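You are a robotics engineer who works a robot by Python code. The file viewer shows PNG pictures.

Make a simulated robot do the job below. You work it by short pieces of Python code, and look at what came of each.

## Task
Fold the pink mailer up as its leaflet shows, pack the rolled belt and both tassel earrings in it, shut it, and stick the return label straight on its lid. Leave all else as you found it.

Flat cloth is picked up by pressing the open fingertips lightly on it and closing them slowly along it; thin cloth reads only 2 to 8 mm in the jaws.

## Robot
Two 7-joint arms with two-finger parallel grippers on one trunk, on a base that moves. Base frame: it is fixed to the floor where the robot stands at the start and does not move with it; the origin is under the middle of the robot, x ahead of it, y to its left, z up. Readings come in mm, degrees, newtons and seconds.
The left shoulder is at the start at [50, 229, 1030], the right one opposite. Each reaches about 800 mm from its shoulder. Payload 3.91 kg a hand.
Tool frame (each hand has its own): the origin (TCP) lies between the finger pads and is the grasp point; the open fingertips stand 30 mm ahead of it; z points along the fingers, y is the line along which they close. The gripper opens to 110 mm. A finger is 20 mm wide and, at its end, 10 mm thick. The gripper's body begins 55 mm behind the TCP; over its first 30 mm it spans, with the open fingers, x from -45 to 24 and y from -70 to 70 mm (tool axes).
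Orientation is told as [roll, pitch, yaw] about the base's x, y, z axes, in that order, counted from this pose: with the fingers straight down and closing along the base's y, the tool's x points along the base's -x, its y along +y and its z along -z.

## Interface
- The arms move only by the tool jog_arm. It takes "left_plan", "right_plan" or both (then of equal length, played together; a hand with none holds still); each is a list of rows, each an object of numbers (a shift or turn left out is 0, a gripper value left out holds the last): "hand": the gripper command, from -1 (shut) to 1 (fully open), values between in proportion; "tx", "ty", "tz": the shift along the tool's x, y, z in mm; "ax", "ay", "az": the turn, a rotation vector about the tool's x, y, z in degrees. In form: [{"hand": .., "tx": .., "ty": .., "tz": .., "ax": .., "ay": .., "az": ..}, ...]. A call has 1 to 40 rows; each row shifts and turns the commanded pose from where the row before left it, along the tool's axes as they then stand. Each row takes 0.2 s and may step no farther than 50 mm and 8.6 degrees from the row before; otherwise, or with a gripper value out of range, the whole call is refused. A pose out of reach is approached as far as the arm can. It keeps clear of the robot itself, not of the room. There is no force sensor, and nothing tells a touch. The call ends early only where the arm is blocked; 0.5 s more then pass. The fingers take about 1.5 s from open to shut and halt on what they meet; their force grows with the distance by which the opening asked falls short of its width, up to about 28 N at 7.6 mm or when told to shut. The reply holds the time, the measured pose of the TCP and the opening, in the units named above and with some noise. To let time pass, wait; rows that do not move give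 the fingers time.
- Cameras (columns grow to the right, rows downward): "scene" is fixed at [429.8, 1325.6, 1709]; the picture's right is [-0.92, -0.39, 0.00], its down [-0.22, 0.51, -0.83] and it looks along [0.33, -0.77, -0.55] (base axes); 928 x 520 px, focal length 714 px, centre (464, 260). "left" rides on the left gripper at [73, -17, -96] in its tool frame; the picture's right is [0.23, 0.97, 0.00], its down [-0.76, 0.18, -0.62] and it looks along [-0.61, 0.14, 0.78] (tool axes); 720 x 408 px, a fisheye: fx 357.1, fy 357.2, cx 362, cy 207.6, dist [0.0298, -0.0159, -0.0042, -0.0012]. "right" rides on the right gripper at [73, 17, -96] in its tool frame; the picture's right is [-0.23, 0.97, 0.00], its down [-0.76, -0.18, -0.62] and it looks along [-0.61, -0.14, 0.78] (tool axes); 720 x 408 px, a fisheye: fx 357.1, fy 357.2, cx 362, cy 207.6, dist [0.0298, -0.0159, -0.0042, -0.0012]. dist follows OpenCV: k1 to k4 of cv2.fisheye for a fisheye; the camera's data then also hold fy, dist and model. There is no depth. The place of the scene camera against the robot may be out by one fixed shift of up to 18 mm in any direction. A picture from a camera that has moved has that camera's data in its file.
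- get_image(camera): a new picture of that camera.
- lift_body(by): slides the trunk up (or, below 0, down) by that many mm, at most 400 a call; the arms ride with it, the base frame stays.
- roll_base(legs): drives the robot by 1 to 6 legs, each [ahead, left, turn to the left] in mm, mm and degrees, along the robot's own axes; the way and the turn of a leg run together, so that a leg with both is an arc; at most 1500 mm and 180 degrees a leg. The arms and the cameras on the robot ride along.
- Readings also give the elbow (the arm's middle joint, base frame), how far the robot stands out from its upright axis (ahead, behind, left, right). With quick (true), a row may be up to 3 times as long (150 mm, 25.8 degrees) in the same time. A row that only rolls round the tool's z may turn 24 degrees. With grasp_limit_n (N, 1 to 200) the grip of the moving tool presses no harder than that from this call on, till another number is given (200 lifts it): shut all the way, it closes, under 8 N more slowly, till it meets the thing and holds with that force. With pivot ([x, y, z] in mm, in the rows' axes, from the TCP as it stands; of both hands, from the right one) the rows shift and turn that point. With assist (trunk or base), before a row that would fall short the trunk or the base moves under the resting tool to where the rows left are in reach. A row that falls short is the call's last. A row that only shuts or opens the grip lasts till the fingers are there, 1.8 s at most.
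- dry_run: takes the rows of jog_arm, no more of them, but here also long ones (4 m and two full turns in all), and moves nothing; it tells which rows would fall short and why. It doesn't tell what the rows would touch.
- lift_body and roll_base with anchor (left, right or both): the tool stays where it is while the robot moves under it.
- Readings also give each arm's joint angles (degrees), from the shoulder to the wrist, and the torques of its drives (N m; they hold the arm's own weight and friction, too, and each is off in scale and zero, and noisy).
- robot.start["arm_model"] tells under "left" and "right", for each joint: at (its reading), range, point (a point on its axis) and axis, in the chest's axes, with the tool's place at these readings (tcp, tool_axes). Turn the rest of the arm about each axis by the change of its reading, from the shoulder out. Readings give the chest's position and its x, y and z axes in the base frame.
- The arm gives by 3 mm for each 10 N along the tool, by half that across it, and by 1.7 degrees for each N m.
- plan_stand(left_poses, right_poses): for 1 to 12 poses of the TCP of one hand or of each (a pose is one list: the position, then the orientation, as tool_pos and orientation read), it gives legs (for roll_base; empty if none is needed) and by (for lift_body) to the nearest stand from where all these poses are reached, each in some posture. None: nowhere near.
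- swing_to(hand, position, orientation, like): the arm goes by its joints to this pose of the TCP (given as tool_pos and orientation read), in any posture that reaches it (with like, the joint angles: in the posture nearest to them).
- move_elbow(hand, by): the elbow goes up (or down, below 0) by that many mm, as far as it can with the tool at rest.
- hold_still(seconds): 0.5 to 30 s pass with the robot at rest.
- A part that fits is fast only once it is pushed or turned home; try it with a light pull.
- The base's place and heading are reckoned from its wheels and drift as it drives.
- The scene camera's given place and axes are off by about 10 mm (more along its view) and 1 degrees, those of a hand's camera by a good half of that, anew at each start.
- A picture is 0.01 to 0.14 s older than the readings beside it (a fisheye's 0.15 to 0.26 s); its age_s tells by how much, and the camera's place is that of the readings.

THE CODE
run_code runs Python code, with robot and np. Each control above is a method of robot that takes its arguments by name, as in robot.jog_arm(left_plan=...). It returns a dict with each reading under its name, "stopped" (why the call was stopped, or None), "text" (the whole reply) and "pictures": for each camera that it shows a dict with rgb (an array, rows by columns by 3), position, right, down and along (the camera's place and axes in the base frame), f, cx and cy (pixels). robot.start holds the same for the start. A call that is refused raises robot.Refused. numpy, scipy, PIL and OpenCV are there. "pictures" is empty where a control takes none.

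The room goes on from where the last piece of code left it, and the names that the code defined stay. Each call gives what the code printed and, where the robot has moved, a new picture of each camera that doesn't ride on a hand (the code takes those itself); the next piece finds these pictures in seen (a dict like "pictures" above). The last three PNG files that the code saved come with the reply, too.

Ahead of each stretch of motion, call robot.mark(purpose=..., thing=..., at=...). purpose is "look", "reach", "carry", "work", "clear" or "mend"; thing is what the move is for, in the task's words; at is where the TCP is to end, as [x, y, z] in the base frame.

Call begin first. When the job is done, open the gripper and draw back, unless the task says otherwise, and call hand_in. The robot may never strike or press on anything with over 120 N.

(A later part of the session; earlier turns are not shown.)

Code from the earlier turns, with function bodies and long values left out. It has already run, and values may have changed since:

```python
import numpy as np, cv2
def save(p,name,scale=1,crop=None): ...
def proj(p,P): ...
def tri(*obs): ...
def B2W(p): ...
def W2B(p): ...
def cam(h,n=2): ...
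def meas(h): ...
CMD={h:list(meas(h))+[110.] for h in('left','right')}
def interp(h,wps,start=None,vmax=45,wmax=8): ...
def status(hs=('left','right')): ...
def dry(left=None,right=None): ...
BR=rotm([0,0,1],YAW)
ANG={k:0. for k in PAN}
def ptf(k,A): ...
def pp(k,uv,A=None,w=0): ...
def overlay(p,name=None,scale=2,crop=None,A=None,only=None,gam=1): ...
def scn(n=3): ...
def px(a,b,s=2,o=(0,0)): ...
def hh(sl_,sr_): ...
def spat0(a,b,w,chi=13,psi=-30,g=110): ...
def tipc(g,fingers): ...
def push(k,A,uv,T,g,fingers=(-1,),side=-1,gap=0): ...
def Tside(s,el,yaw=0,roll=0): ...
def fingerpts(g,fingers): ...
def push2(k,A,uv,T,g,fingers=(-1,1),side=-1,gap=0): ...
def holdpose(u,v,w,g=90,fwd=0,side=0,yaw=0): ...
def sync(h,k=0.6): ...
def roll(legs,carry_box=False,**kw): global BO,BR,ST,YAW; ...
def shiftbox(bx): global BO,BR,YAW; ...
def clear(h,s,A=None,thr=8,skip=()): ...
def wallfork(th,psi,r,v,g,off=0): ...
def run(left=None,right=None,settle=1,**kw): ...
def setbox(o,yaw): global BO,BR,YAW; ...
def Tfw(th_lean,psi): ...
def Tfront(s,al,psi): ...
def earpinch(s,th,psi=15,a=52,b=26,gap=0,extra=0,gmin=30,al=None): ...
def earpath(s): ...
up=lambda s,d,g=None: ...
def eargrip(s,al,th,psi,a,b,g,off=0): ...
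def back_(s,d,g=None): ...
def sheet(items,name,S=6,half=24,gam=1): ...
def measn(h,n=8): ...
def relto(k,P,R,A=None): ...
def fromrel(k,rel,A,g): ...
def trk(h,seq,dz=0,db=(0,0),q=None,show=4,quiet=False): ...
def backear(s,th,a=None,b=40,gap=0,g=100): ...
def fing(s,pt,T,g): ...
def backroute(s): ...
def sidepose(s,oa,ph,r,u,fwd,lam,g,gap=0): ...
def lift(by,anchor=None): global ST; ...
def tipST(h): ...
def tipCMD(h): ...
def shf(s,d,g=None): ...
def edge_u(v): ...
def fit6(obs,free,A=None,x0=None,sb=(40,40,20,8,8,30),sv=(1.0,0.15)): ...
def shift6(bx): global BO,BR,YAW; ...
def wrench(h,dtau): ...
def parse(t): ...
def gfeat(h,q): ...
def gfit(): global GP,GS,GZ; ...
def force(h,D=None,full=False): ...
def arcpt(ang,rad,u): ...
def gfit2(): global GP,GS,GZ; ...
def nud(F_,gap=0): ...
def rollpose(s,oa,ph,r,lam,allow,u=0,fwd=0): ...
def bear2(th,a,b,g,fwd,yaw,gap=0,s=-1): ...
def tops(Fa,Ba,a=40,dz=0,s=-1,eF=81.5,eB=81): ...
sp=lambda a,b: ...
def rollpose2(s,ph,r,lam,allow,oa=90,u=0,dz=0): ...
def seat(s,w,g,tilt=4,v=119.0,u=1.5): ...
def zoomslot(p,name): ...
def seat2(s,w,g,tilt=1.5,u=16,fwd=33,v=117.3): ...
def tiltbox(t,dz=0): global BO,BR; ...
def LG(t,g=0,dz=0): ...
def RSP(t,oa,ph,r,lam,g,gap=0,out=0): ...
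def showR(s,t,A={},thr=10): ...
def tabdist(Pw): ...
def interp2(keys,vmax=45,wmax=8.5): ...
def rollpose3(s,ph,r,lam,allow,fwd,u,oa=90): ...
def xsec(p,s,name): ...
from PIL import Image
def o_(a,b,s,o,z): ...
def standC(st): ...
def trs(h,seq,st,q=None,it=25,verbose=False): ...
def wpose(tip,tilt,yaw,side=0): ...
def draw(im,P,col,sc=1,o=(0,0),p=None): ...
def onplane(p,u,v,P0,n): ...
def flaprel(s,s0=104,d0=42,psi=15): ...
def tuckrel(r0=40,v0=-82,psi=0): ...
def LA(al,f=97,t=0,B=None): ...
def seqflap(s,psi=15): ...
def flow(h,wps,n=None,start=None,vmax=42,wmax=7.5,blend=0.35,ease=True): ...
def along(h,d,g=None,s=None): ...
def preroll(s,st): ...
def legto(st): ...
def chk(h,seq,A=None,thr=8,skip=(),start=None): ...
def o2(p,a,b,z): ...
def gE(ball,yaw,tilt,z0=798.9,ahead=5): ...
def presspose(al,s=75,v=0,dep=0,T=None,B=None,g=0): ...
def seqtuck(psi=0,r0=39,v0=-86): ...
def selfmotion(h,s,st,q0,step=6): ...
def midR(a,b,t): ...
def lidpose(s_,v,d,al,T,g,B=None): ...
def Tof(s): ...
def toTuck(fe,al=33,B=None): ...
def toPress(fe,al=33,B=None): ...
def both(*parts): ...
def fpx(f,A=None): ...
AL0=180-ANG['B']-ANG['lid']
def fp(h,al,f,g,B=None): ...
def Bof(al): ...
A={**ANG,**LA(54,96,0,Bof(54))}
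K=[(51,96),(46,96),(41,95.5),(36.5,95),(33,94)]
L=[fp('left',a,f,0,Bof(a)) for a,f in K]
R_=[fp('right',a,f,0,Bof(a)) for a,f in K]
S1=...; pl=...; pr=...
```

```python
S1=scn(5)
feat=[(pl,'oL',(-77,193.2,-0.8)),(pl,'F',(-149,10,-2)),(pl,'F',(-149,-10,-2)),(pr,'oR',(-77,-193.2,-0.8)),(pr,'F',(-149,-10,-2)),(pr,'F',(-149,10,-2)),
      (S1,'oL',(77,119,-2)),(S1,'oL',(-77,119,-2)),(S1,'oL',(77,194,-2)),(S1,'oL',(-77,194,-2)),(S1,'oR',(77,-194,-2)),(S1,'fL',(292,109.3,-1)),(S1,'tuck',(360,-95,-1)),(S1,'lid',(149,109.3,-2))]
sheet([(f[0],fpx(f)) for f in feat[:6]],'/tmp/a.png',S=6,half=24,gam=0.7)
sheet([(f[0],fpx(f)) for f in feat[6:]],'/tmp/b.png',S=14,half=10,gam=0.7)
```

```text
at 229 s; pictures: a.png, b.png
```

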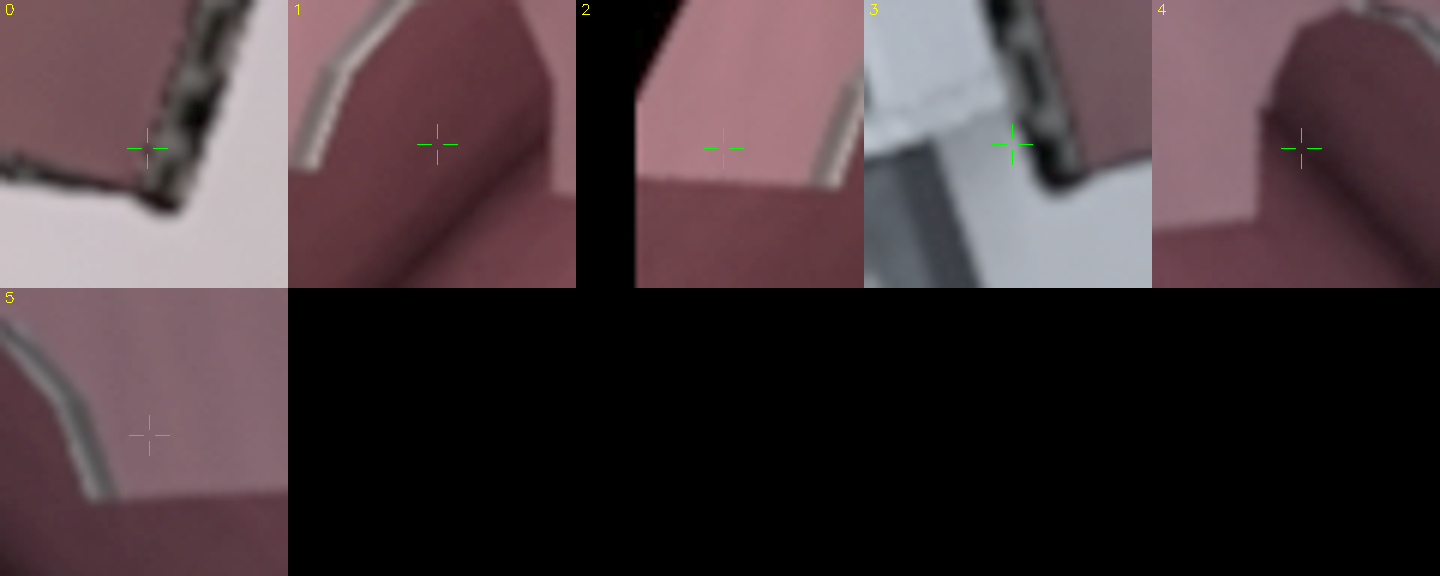

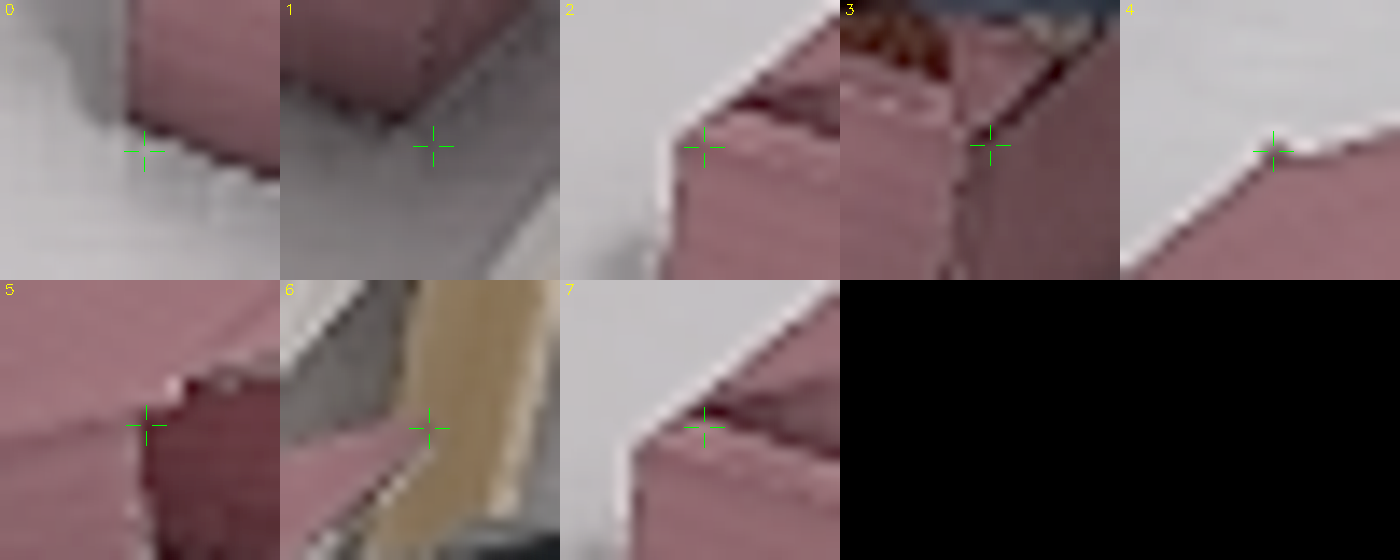

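```python
off={0:(12,50,6),1:(116,47,6),2:(89,37,6),3:(47,33,6),4:(-44,69,6),5:(-29,63,6),6:(-17,-27,14),7:(-40,-17,14),8:(-27,-3,14),9:(-30,8,14),10:(0,-6,14),11:(-4,-15,14)}
obs=[(feat[i][0],feat[i][1],feat[i][2],fpx(feat[i])+np.array(o[:2])/o[2]) for i,o in off.items()]
A1,bx=fit6(obs,['F','lid'],sb=(10,10,5,3,3,3),sv=(1.2,0.2))
for h in CMD: print(h,[W2B(P+R@[0,0,30]) for P,R in [meas(h) for _ in range(4)]],tipCMD(h))
```

```text
{'F': (88.0, 2.9), 'lid': (56.1, 1.4)} 
box [ 3.6  1.5  3.2  0.3 -0.7 -0.7] [3.  1.2 1.7 0.2 1.  0.5] 
res [[-0.1, 0.2], [-1.3, -0.1], [1.2, -0.1], [0.1, 0.3], [1.7, -0.5], [-2.3, -0.0], [-0.5, 0.5], [0.6, 0.8], [0.6, -1.2], [0.2, -1.0], [-0.1, 0.0], [-1.0, 0.3]]
left [array([-30.6, 107.8,  92.2]), array([-30.6, 107.8,  92.2]), array([-30.6, 107.8,  92.2]), array([-30.6, 107.8,  92.2])] [-33.4 106.4  93.7]
right [array([ -31. , -105.4,   94.9]), array([ -31. , -105.4,   94.9]), array([ -31. , -105.4,   94.9]), array([ -31. , -105.4,   94.9])] [ -33.4 -106.4   93.7]
at 229 s; pictures: none, as the robot has not moved
```

```python
l1=(CMD['left'][0]+[0,0,-2.3],CMD['left'][1],0); r1=(CMD['right'][0]+[0,0,-2.3],CMD['right'][1],0)
shiftbox([2.8,1.2,-0.4])
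wr,gT=toTuck((r1[0],r1[1],14),33,90.8)
r_open=(r1[0],r1[1],13)
sR=flow('right',wr,start=r_open,blend=0.25); chk('right',sR,None,8,start=r_open,skip=('fR',)); print(len(sR))
if dry([l1]*(len(sR)+2),[r1,r_open]+sR):
    r=run([l1],[r1],settle=0,quiet=True)
    robot.mark(purpose='reach',thing="front tuck of the mailer's lid",at=[float(x) for x in gT[0]])
    r=run(None,[r_open],settle=0,quiet=True); print(r['right_gripper_width'])
    r=run(None,sR,settle=2,quiet=True); status(); print(force('left'),force('right'))
    pl=cam('left'); pr=cam('right',3); overlay(pl,'/tmp/l.png'); overlay(pr,'/tmp/r.png'); S1=scn(); overlay(S1,'/tmp/a.png',6,(565,110,745,290),only=['base','lid','tuck','oL','F'])
```

```text
box [ 589.9 -225.1  800.4] -15.0
18
every row is in reach
TEXT: ["left joints allow a turn about the tool's z of: [310.0, -110.0]", "right joints allow a turn about the tool's z of: [90.0, -320.0]"]
TEXT: ["right joints allow a turn about the tool's z of: [90.0, -320.0]"]
13.3
TEXT: ["right joints allow a turn about the tool's z of: [30.0, -330.0]"]
left tip [-35.5 105.4  90.2] dev [ 1.4  0.4 -1.2] rot [ 0.1 -0.2  0.1] open 1.9 q [  60.   32. -124.  113.  -29.  -89.  124.] tq [6.29, 1.26, 3.58, 3.79, -0.14, 0.01, 0.09]
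right tip [ -81.  -125.1  174.5] dev [1.5 2.9 0.1] rot [-0.2  0.1 -0.3] open 26.2 q [  78.   54. -132.   96. -147.  -56.  147.] tq [9.93, 1.2, 4.38, 1.36, 0.38, -0.89, -0.05]
(array([-0.3,  0.2, -2.3]), array([-0.1,  0.1, -0.2])) (array([ 0.3, -0.3,  0.8]), array([-0.1, -0. ,  0.1]))
at 235 s; pictures: scene, l.png, r.png, a.png
```

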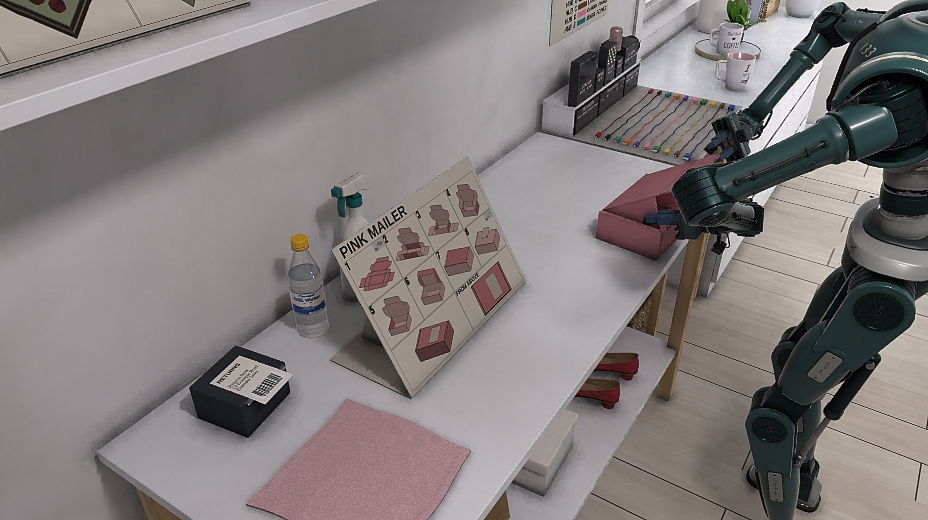

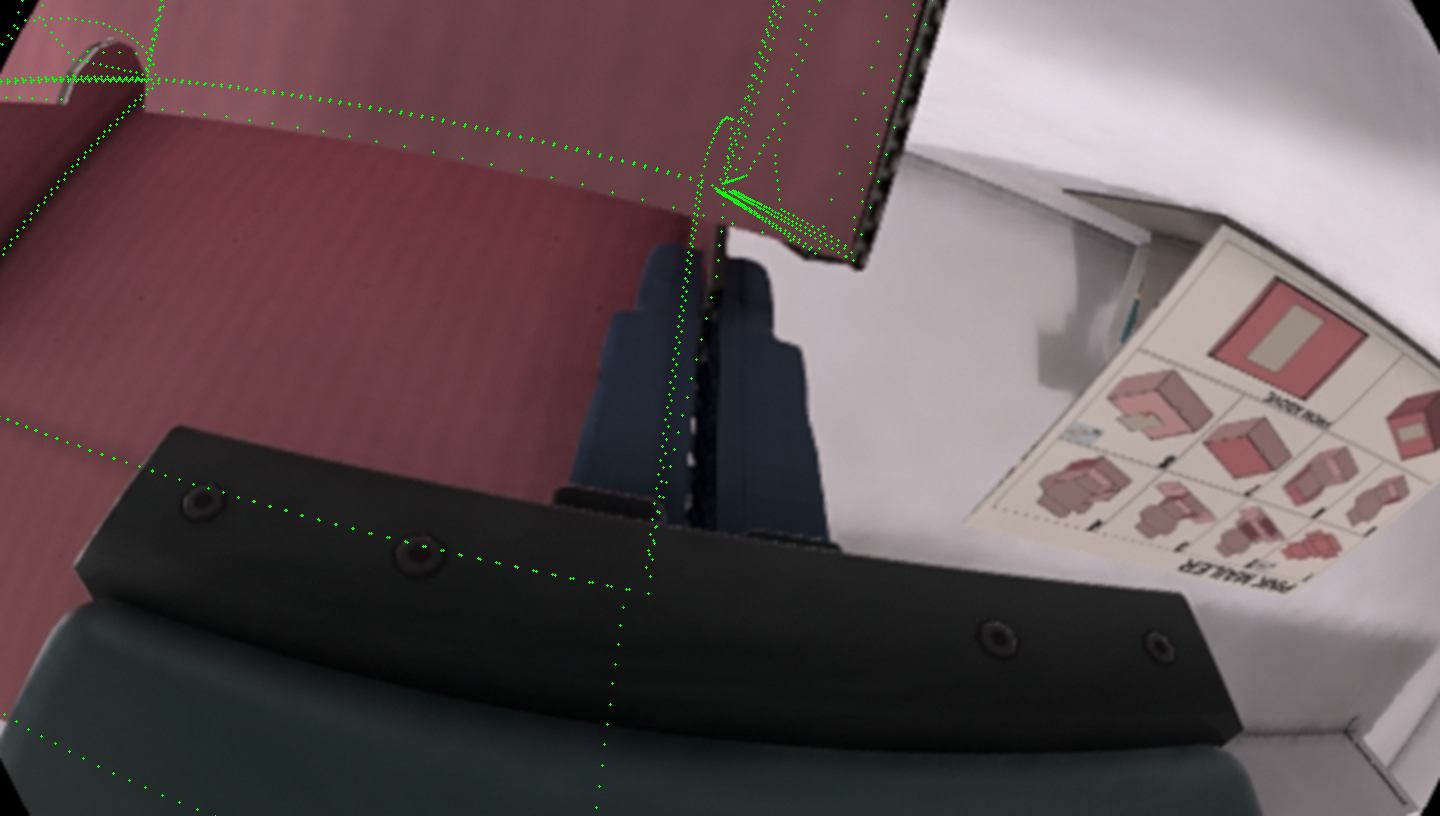

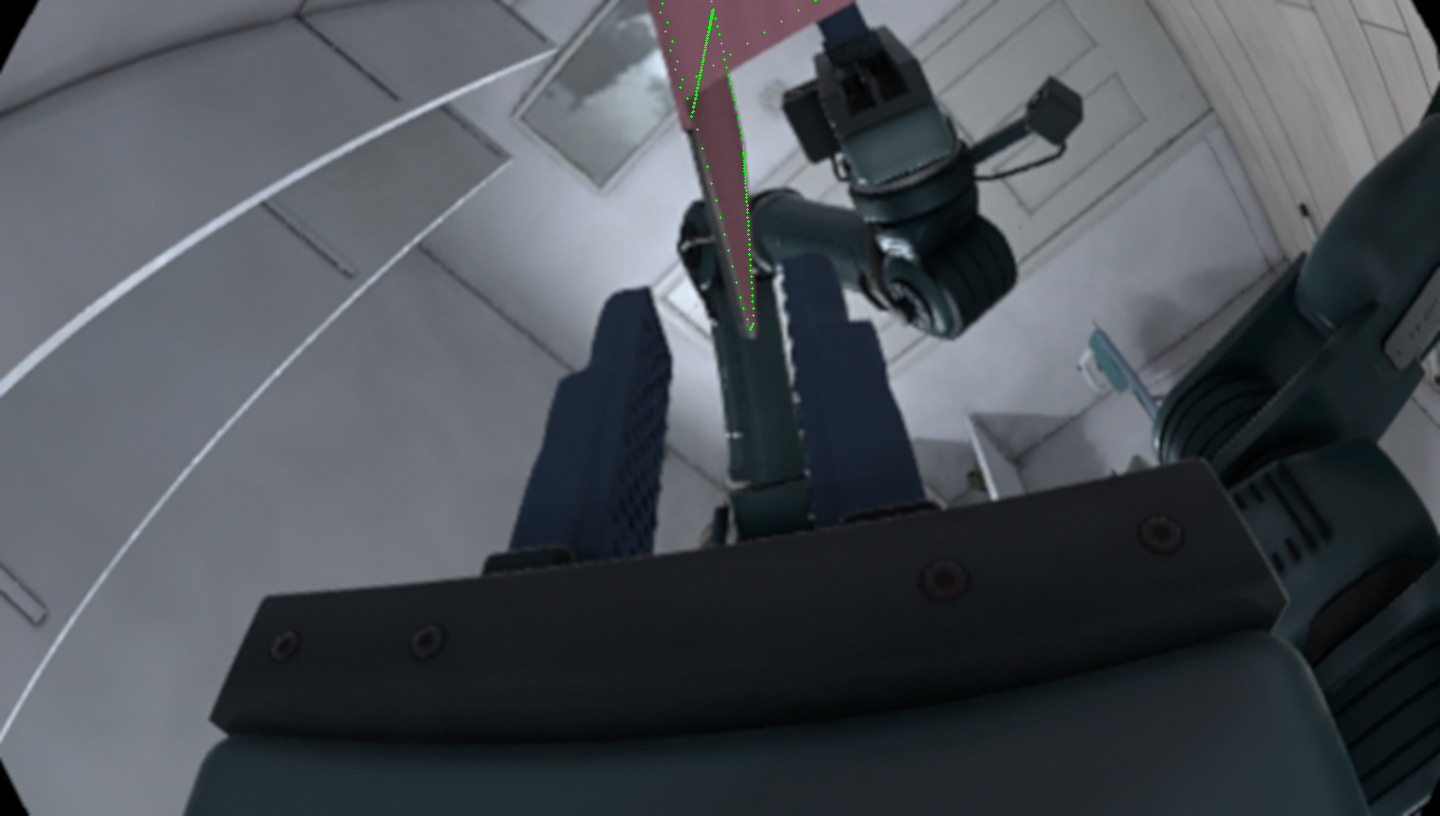

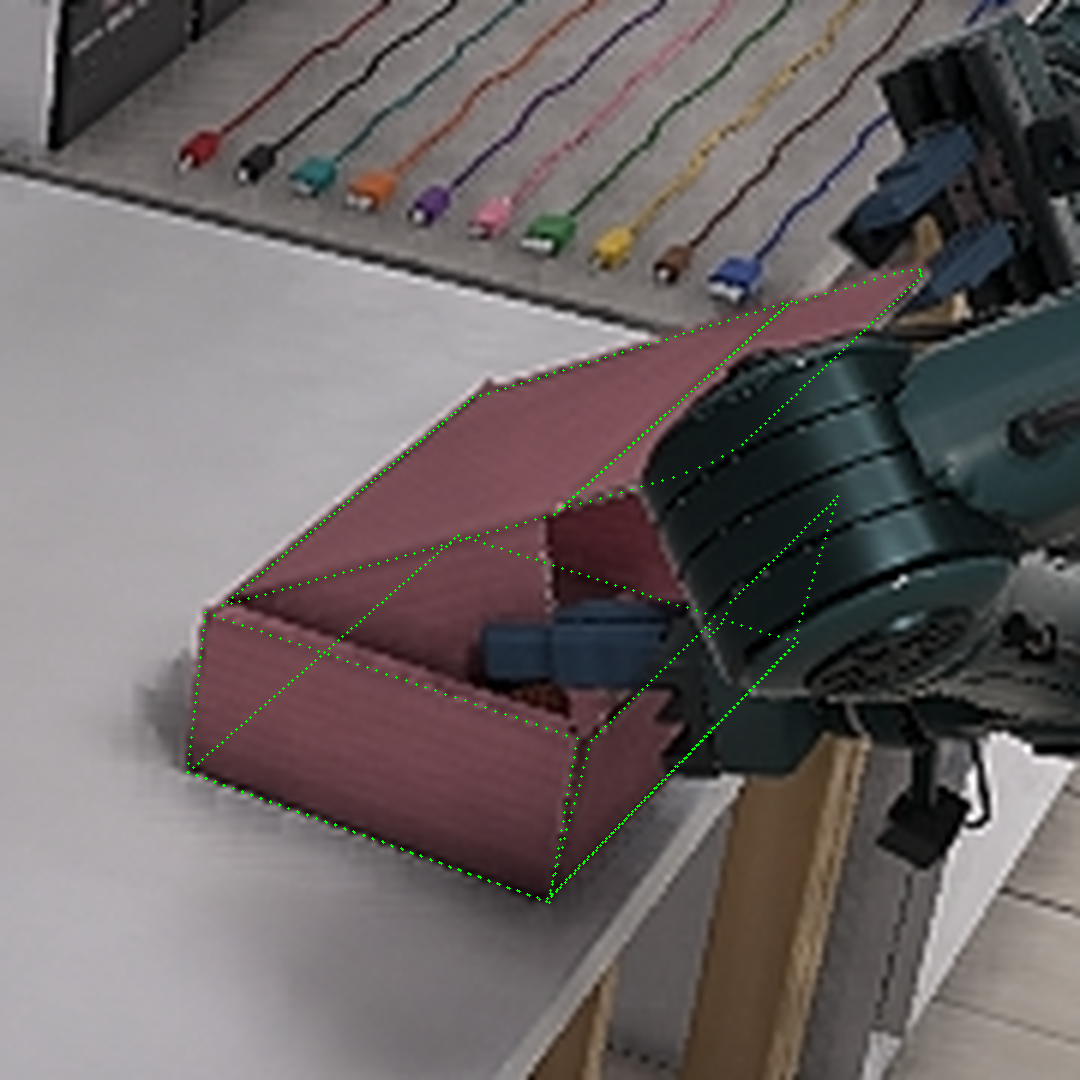

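```python
crop=(300,0,440,190); sc=6
im=np.array(Image.fromarray((255*(pr['rgb']/255.)**0.65).astype(np.uint8)).crop(crop).resize((140*sc,190*sc),Image.BICUBIC))
def mk(im,p,P,crop,sc,col=(0,255,0),txt=None,r=3):
    q=(proj(p,B2W(P))+0.5-crop[:2])*sc-0.5; cv2.circle(im,(int(q[0]),int(q[1])),r,col,-1)
    if txt: cv2.putText(im,txt,(int(q[0])+6,int(q[1])),0,0.45,col,1)
for k,uv in(('lid',(298.4,-109.3)),('lid',(292,-109.3)),('tuck',(298.4,-104.5)),('tuck',(345,-104.5)),('tuck',(358,-98)),('tuck',(364,-85)),('tuck',(364,85)),('fR',(284,-129.8)),('fR',(279.5,-141.3)),('fR',(275,-153))):
    mk(im,pr,pp(k,uv,None,-0.8),crop,sc,txt=str(uv))
Image.fromarray(im).save('/tmp/a.png')
```

```text
at 235 s; pictures: a.png
```

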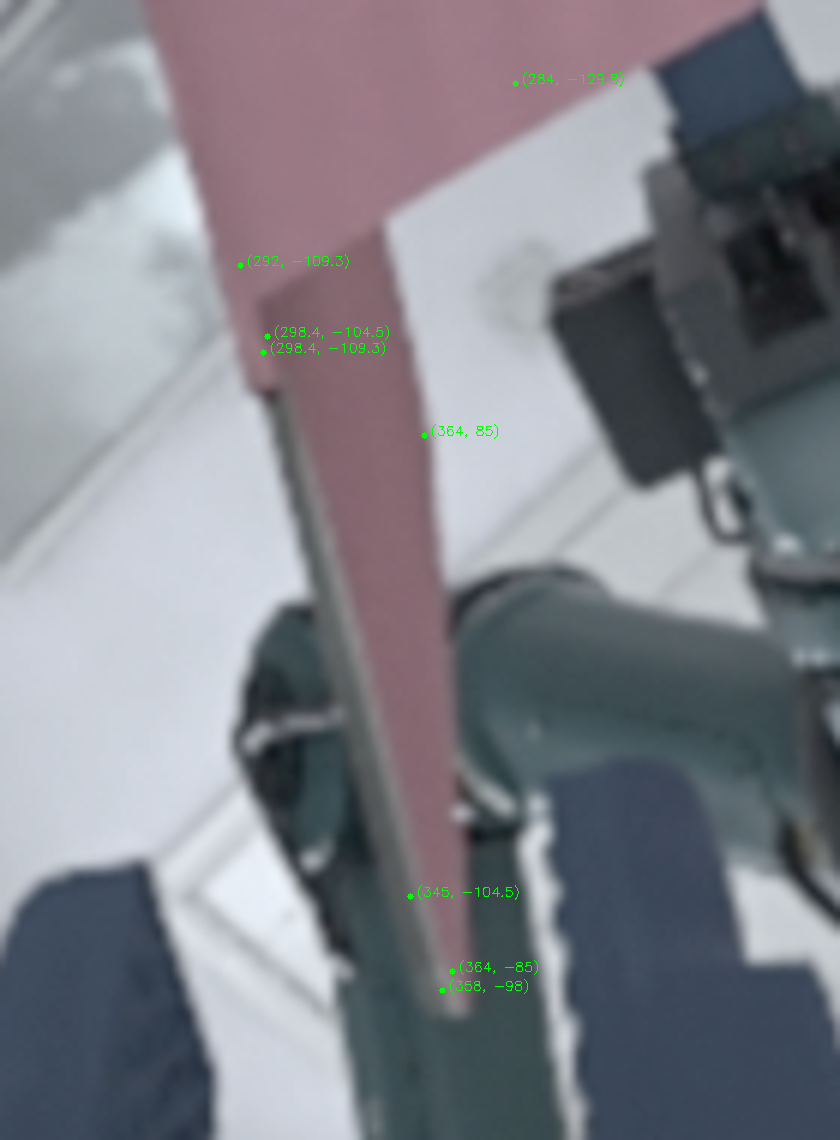

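```python
PRa=pr; CMDa=tuple(CMD['right']); MEa=meas('right')
g=fromrel('tuck',tuckrel(43,-86.5),LA(33,90,0,90.8),18); g=(g[0]+BR@[0.3,0,0.5],g[1],18)
r=run(None,interp('right',[(*g,3)]),settle=2,quiet=True); status(['right'])
pr=cam('right',3); PRb=pr
crop=(290,0,430,190); sc=6
im=np.array(Image.fromarray((255*(pr['rgb']/255.)**0.65).astype(np.uint8)).crop(crop).resize((140*sc,190*sc),Image.BICUBIC))
for k,uv in(('lid',(298.4,-109.3)),('lid',(292,-109.3)),('tuck',(298.4,-104.5)),('tuck',(345,-104.5)),('tuck',(364,85)),('fR',(284,-129.8)),('fR',(279.5,-141.3))):
    mk(im,pr,pp(k,uv,None,-0.8),crop,sc,txt=str(uv))
Image.fromarray(im).save('/tmp/a.png')
```

```text
TEXT: ["right joints allow a turn about the tool's z of: [30.0, -330.0]"]
right tip [-85.1 -86.4 179. ] dev [0.6 0.1 1.8] rot [-0.1  0.1 -0.2] open 18.2 q [  76.   51. -130.   99. -144.  -51.  144.] tq [10.41, 1.63, 4.54, 1.51, 0.26, -0.91, -0.03]
at 236 s; pictures: scene, a.png
```

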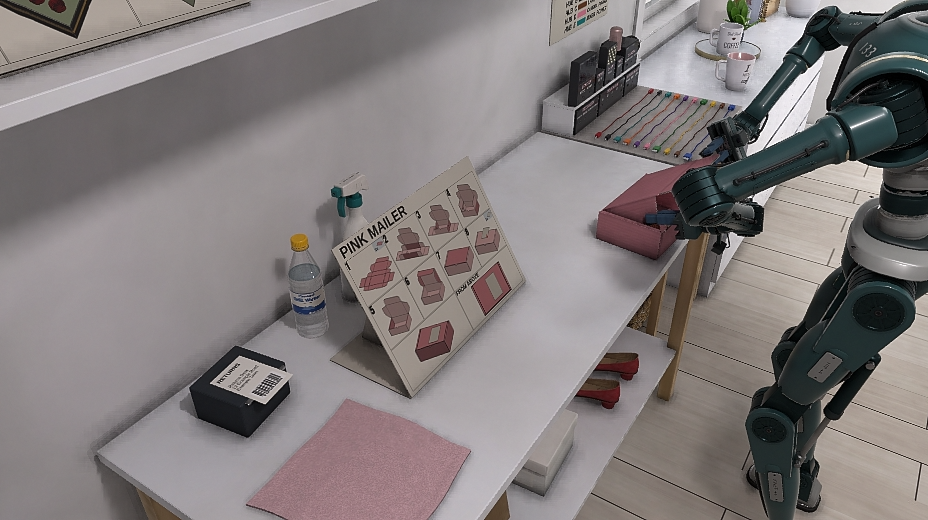

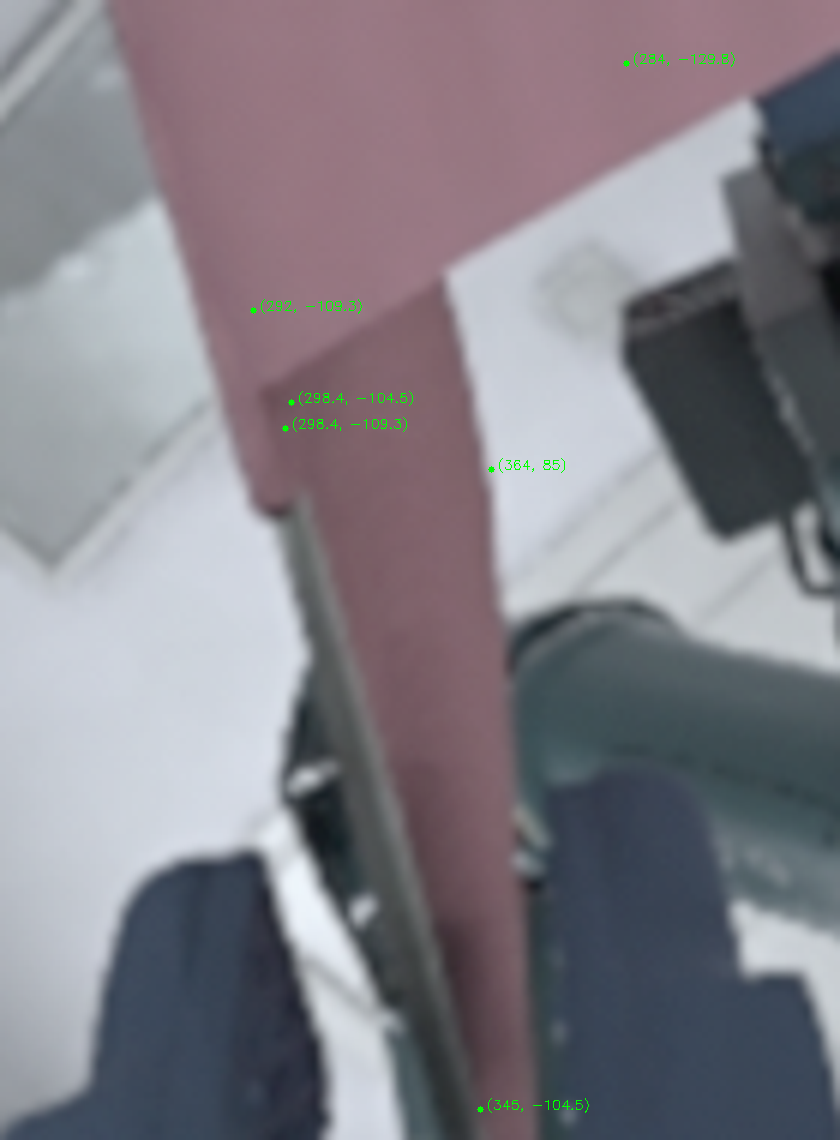

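```python
def recam(p,me,cm):
    "the picture's camera as it would stand if the hand were at cm instead of the reading me"
    M=cm[1]@me[1].T; q=dict(p); q['position']=cm[0]+M@(np.array(p['position'])-me[0])
    for k in('right','down','along'): q[k]=M@np.array(p[k])
    return q
MEb=meas('right'); CMDb=tuple(CMD['right'])
Rk,tk=ptf('lid',ANG)
for nm,(a,b) in (('reading',(PRa,PRb)),('cmd',(recam(PRa,MEa,CMDa),recam(PRb,MEb,CMDb)))):
    for lab,qa,qb in(('corner',(264,390),(275,513)),('root',(258,298),(261,388))):
        X,e=tri((a,*px(*qa,6,(300,0))),(b,*px(*qb,6,(290,0)))); print(nm,lab,Rk.T@(W2B(X)-tk),e)
    for p_,o,qs in((a,(300,0),[(264,390),(258,298),(516,143),(760,3)]),(b,(290,0),[(275,513),(261,388),(446,272),(750,100),(838,55)])):
        print('  ',[Rk.T@(W2B(onplane(p_,*px(*q,6,o),B2W([0,-110.3,0]),BR[:,1]))-tk) for q in qs])
print(relto('lid',CMD['right'][0]+CMD['right'][1][:,2]*30,CMD['right'][1])[0])
```

```text
reading corner [ 293.5 -138.6    2. ] [0.1, 0.1]
reading root [ 287.1 -144.8    3.7] [0.1, 0.1]
   [array([ 300.7, -110.3,   -1.3]), array([ 294.3, -110.3,   -0.1]), array([ 287.6, -110.3,   18.8]), array([ 281.2, -110.3,   36.1])]
   [array([ 302.4, -110.3,   -2.3]), array([ 295.8, -110.3,   -1.3]), array([ 292.1, -110.3,    8.9]), array([ 286.5, -110.3,   25. ]), array([ 285. , -110.3,   29.5])]
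cmd corner [306.6 -95.8  -2.6] [0.2, 0.2]
cmd root [299.5 -94.9  -1.5] [0.4, 0.4]
   [array([ 303. , -110.3,   -0.8]), array([ 296.4, -110.3,    0.4]), array([ 289.6, -110.3,   19.7]), array([ 283. , -110.3,   37.3])]
   [array([ 301.9, -110.3,   -0.6]), array([ 295.3, -110.3,    0.4]), array([ 291.5, -110.3,   10.7]), array([ 285.9, -110.3,   26.7]), array([ 284.4, -110.3,   31.2])]
[341.4 -86.5  -1.4]
at 236 s; pictures: none, as the robot has not moved
```

```python
shiftbox([-4.3,0,0]); AL1=33.8; ANG.update(LA(AL1,90,0,90.8))
RELT=relto('tuck',CMD['right'][0],CMD['right'][1]); print(RELT[0]+RELT[1][:,2]*30,'\n',RELT[1].round(3))
RELT=(RELT[0],tuckrel()[1]); tip=relto('tuck',CMD['right'][0]+CMD['right'][1][:,2]*30,CMD['right'][1])[0]
RELT=tuckrel(tip[0]-298.4,tip[1])
def tp(al,t,g,B=90.8): return fromrel('tuck',RELT,LA(al,90,t,B),g)
print(np.linalg.norm(tp(AL1,0,0)[0]-CMD['right'][0]))
robot.mark(purpose='reach',thing="front tuck of the mailer's lid",at=[float(x) for x in tp(AL1,0,0)[0]])
r=run(None,[tp(AL1,0,0)],settle=3,quiet=True); print(r['right_gripper_width'],force('left'),force('right'))
lo=(CMD['left'][0],CMD['left'][1],13)
wl=toPress(lo,AL1,90.8); wl[-1]=presspose(AL1,dep=-10,B=90.8)
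sL=flow('left',wl,start=lo,blend=0.25); chk('left',sL,None,9,start=lo,skip=('fL',)); print(len(sL),min(hh(a,CMD['right']) for a in sL))
if 1<r['right_gripper_width']<4 and dry([lo]+sL):
    robot.mark(purpose='reach',thing="top of the mailer's lid",at=[float(x) for x in wl[-1][0]])
    r=run([lo],None,settle=0,quiet=True); print(r['left_gripper_width'])
    r=run(sL,None,settle=2,quiet=True); status(); F0={h:force(h) for h in CMD}; print(F0)
    pl=cam('left'); pr=cam('right'); overlay(pl,'/tmp/l.png'); S1=scn(); overlay(S1,'/tmp/a.png',6,(565,110,745,290),only=['base','lid','tuck','oL','F'])
```

```text
box [ 585.8 -224.   800.4] -15.0
[337.8 -86.5  -1.1] 
 [[-1. -0. -0.]
 [ 0.  0.  1.]
 [-0.  1.  0.]]
0.2881285686870555
TEXT: ["right joints allow a turn about the tool's z of: [30.0, -330.0]"]
2.0 (array([-0.5, -0. , -2. ]), array([-0.1,  0.1, -0.1])) (array([-0.2, -0.7,  0.4]), array([-0.1,  0. ,  0.1]))
13 65
every row is in reach
TEXT: ["left joints allow a turn about the tool's z of: [310.0, -110.0]"]
13.1
TEXT: ["left joints allow a turn about the tool's z of: [230.0, -110.0]"]
left tip [ 30.3  -0.8 122.8] dev [ 1.2 -0.8 -1. ] rot [0.1 0.1 0.1] open 0.0 q [  82.   11. -101.   77.   80.  -74.   65.] tq [12.49, -0.39, 6.73, 0.64, 0.21, -0.11, 0.02]
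right tip [-81.4 -85.3 177.4] dev [0.2 1.2 0.5] rot [-0.1 -0.2 -0. ] open 2.0 q [  76.   50. -130.   98. -144.  -52.  144.] tq [9.59, 2.08, 3.82, 1.16, 0.36, -0.31, 0.02]
{'left': (array([ 1.2, -0.4,  1.8]), array([0.1, 0.3, 0. ])), 'right': (array([ 0.1, -1.2, -0.6]), array([-0.3,  0.1, -0.1]))}
at 241 s; pictures: scene, l.png, a.png
```

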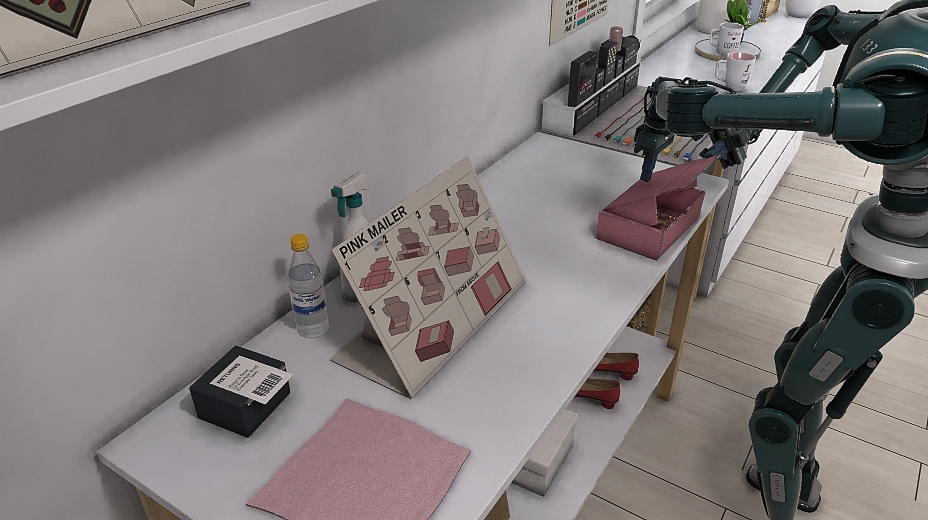

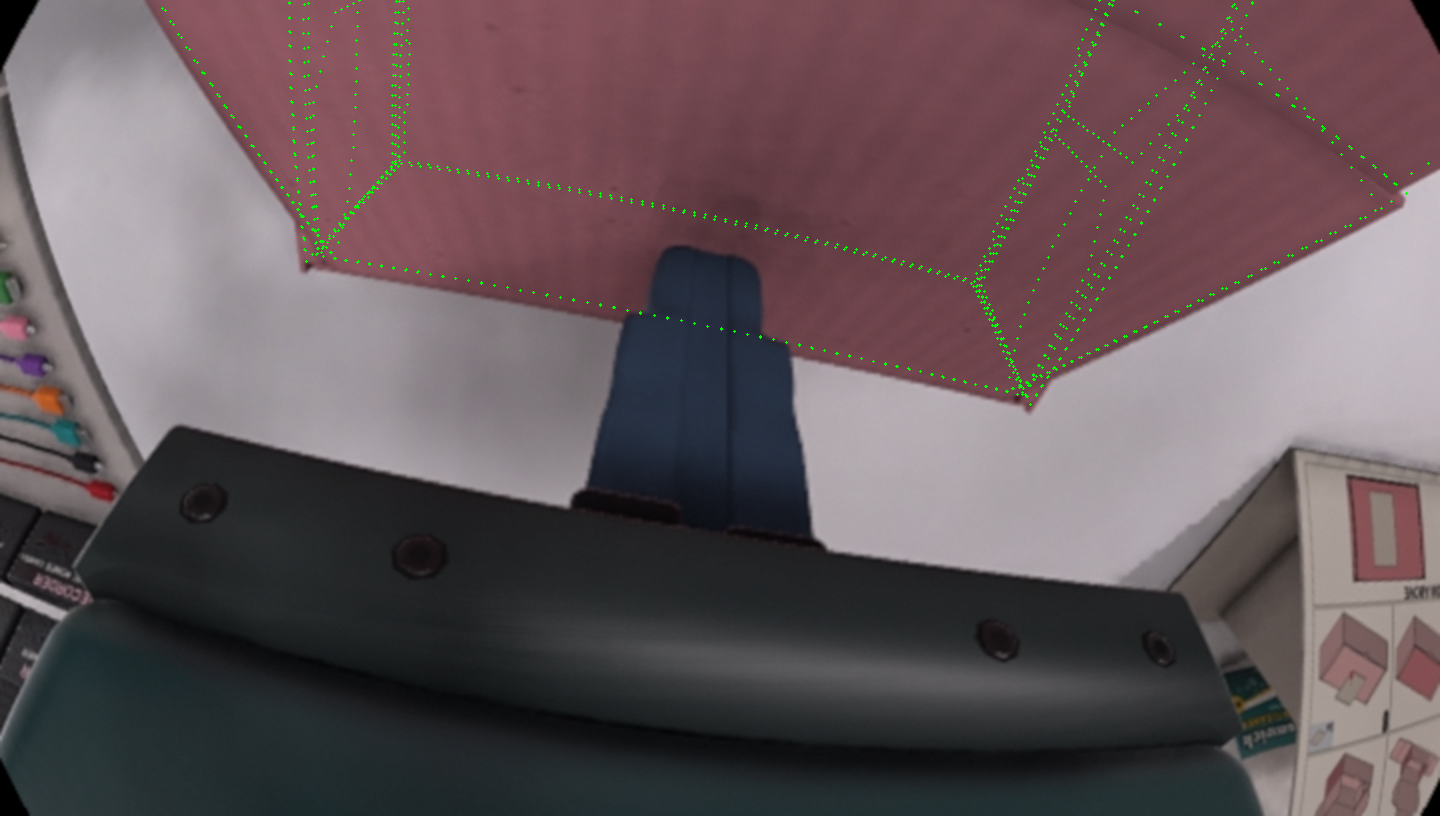

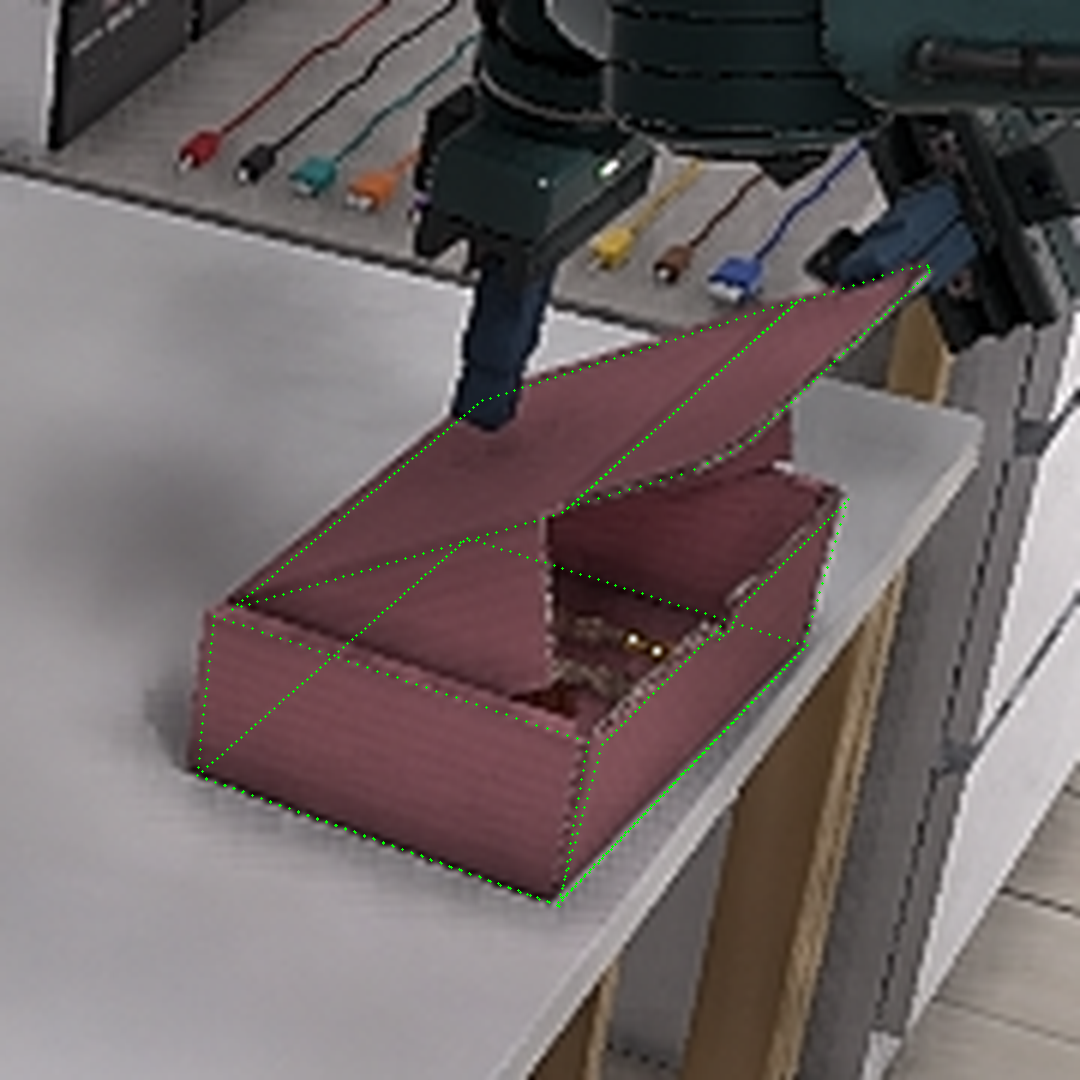

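```python
pl=cam('left',4); S1=scn(5)
feat=[(pl,'oR',(77,-194,-2)),(pl,'oL',(77,194,-2)),(pl,'lid',(149,-109.3,-2)),(pl,'lid',(149,109.3,-2)),(pl,'lid',(298.4,109.3,-2)),(pl,'lid',(149,-20,-2)),(pl,'lid',(149,50,-2))]
sheet([(f[0],fpx(f)) for f in feat],'/tmp/a.png',S=10,half=14,gam=0.6)
save(S1,'/tmp/b.png',12,(590,180,715,265))
```

```text
at 241 s; pictures: a.png, b.png
```

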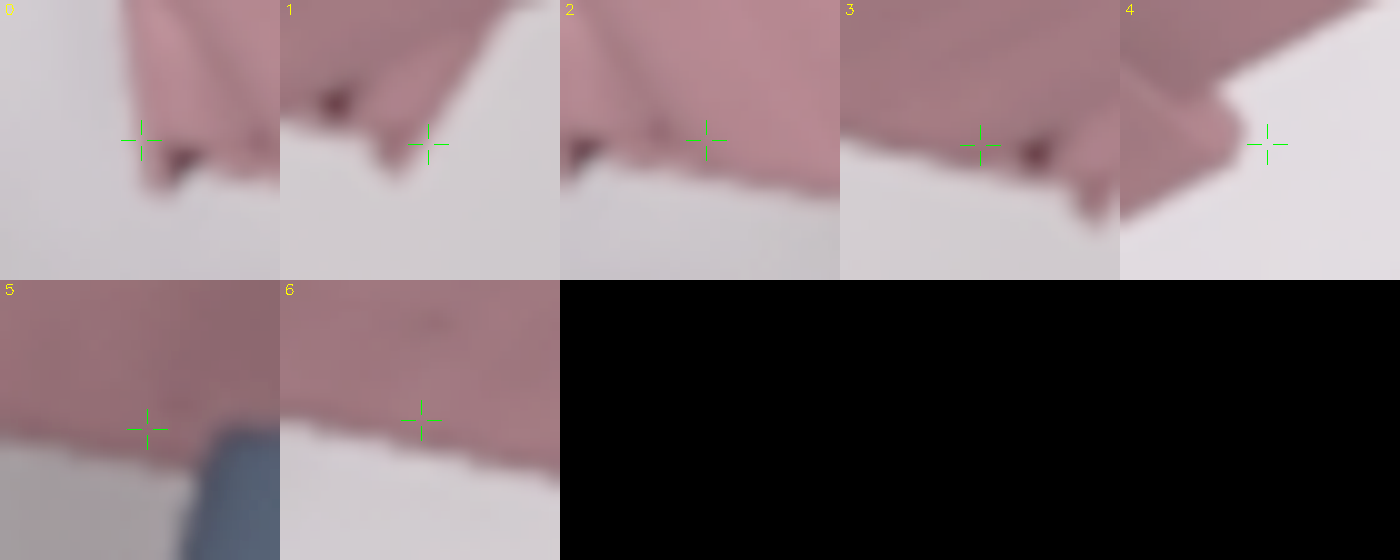

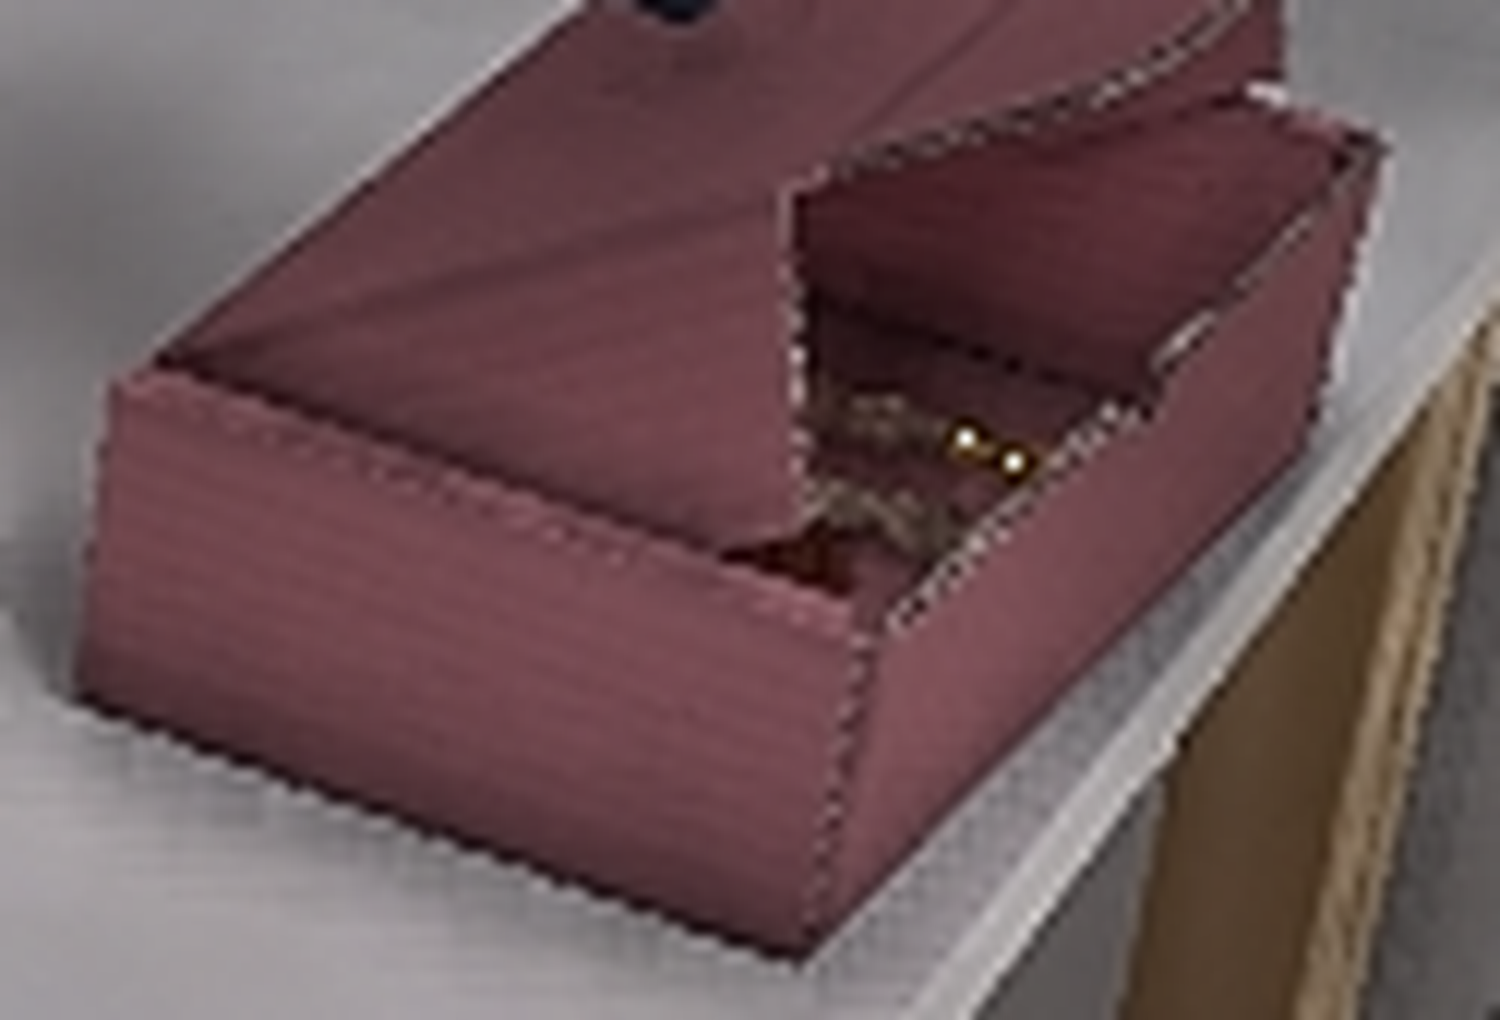

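```python
def lp(al,dz,B=90.8,s=35):
    a=presspose(al,s,0,0,None,B); return (a[0]+[0,0,-dz],a[1],0)
robot.mark(purpose='work',thing="mailer's lid: hold it down near the hinge",at=[float(x) for x in lp(AL1,4)[0]])
L=flow('left',[lp(AL1,-9),lp(AL1,-2)],vmax=25)+[lp(AL1,1.5),lp(AL1,4)]
r=run(L,None,settle=2,quiet=True); status(); print(force('left'),force('right'))
pl=cam('left'); overlay(pl,'/tmp/l.png',only=['lid','oL','oR'])
```

```text
TEXT: ["left joints allow a turn about the tool's z of: [230.0, -120.0]"]
left tip [60.3 -0.2 93. ] dev [ 3.4 -0.3  3.8] rot [ 0.  -0.1  0.1] open 0.0 q [  78.    6. -101.   65.   80.  -71.   57.] tq [8.69, -0.49, 3.44, 1.14, 0.36, 0.05, 0.08]
right tip [-81.8 -85.5 176.9] dev [-0.2  1.   0. ] rot [-0.1 -0.2  0. ] open 2.0 q [  76.   50. -130.   98. -144.  -52.  144.] tq [10.28, 1.74, 4.42, 1.97, 0.28, -0.88, 0.02]
(array([-0.1, -0.8, -8.5]), array([ 0. , -0.1,  0.1])) (array([-0.8, -1.2,  2. ]), array([-0.4,  0.1, -0.1]))
at 243 s; pictures: scene, l.png
```

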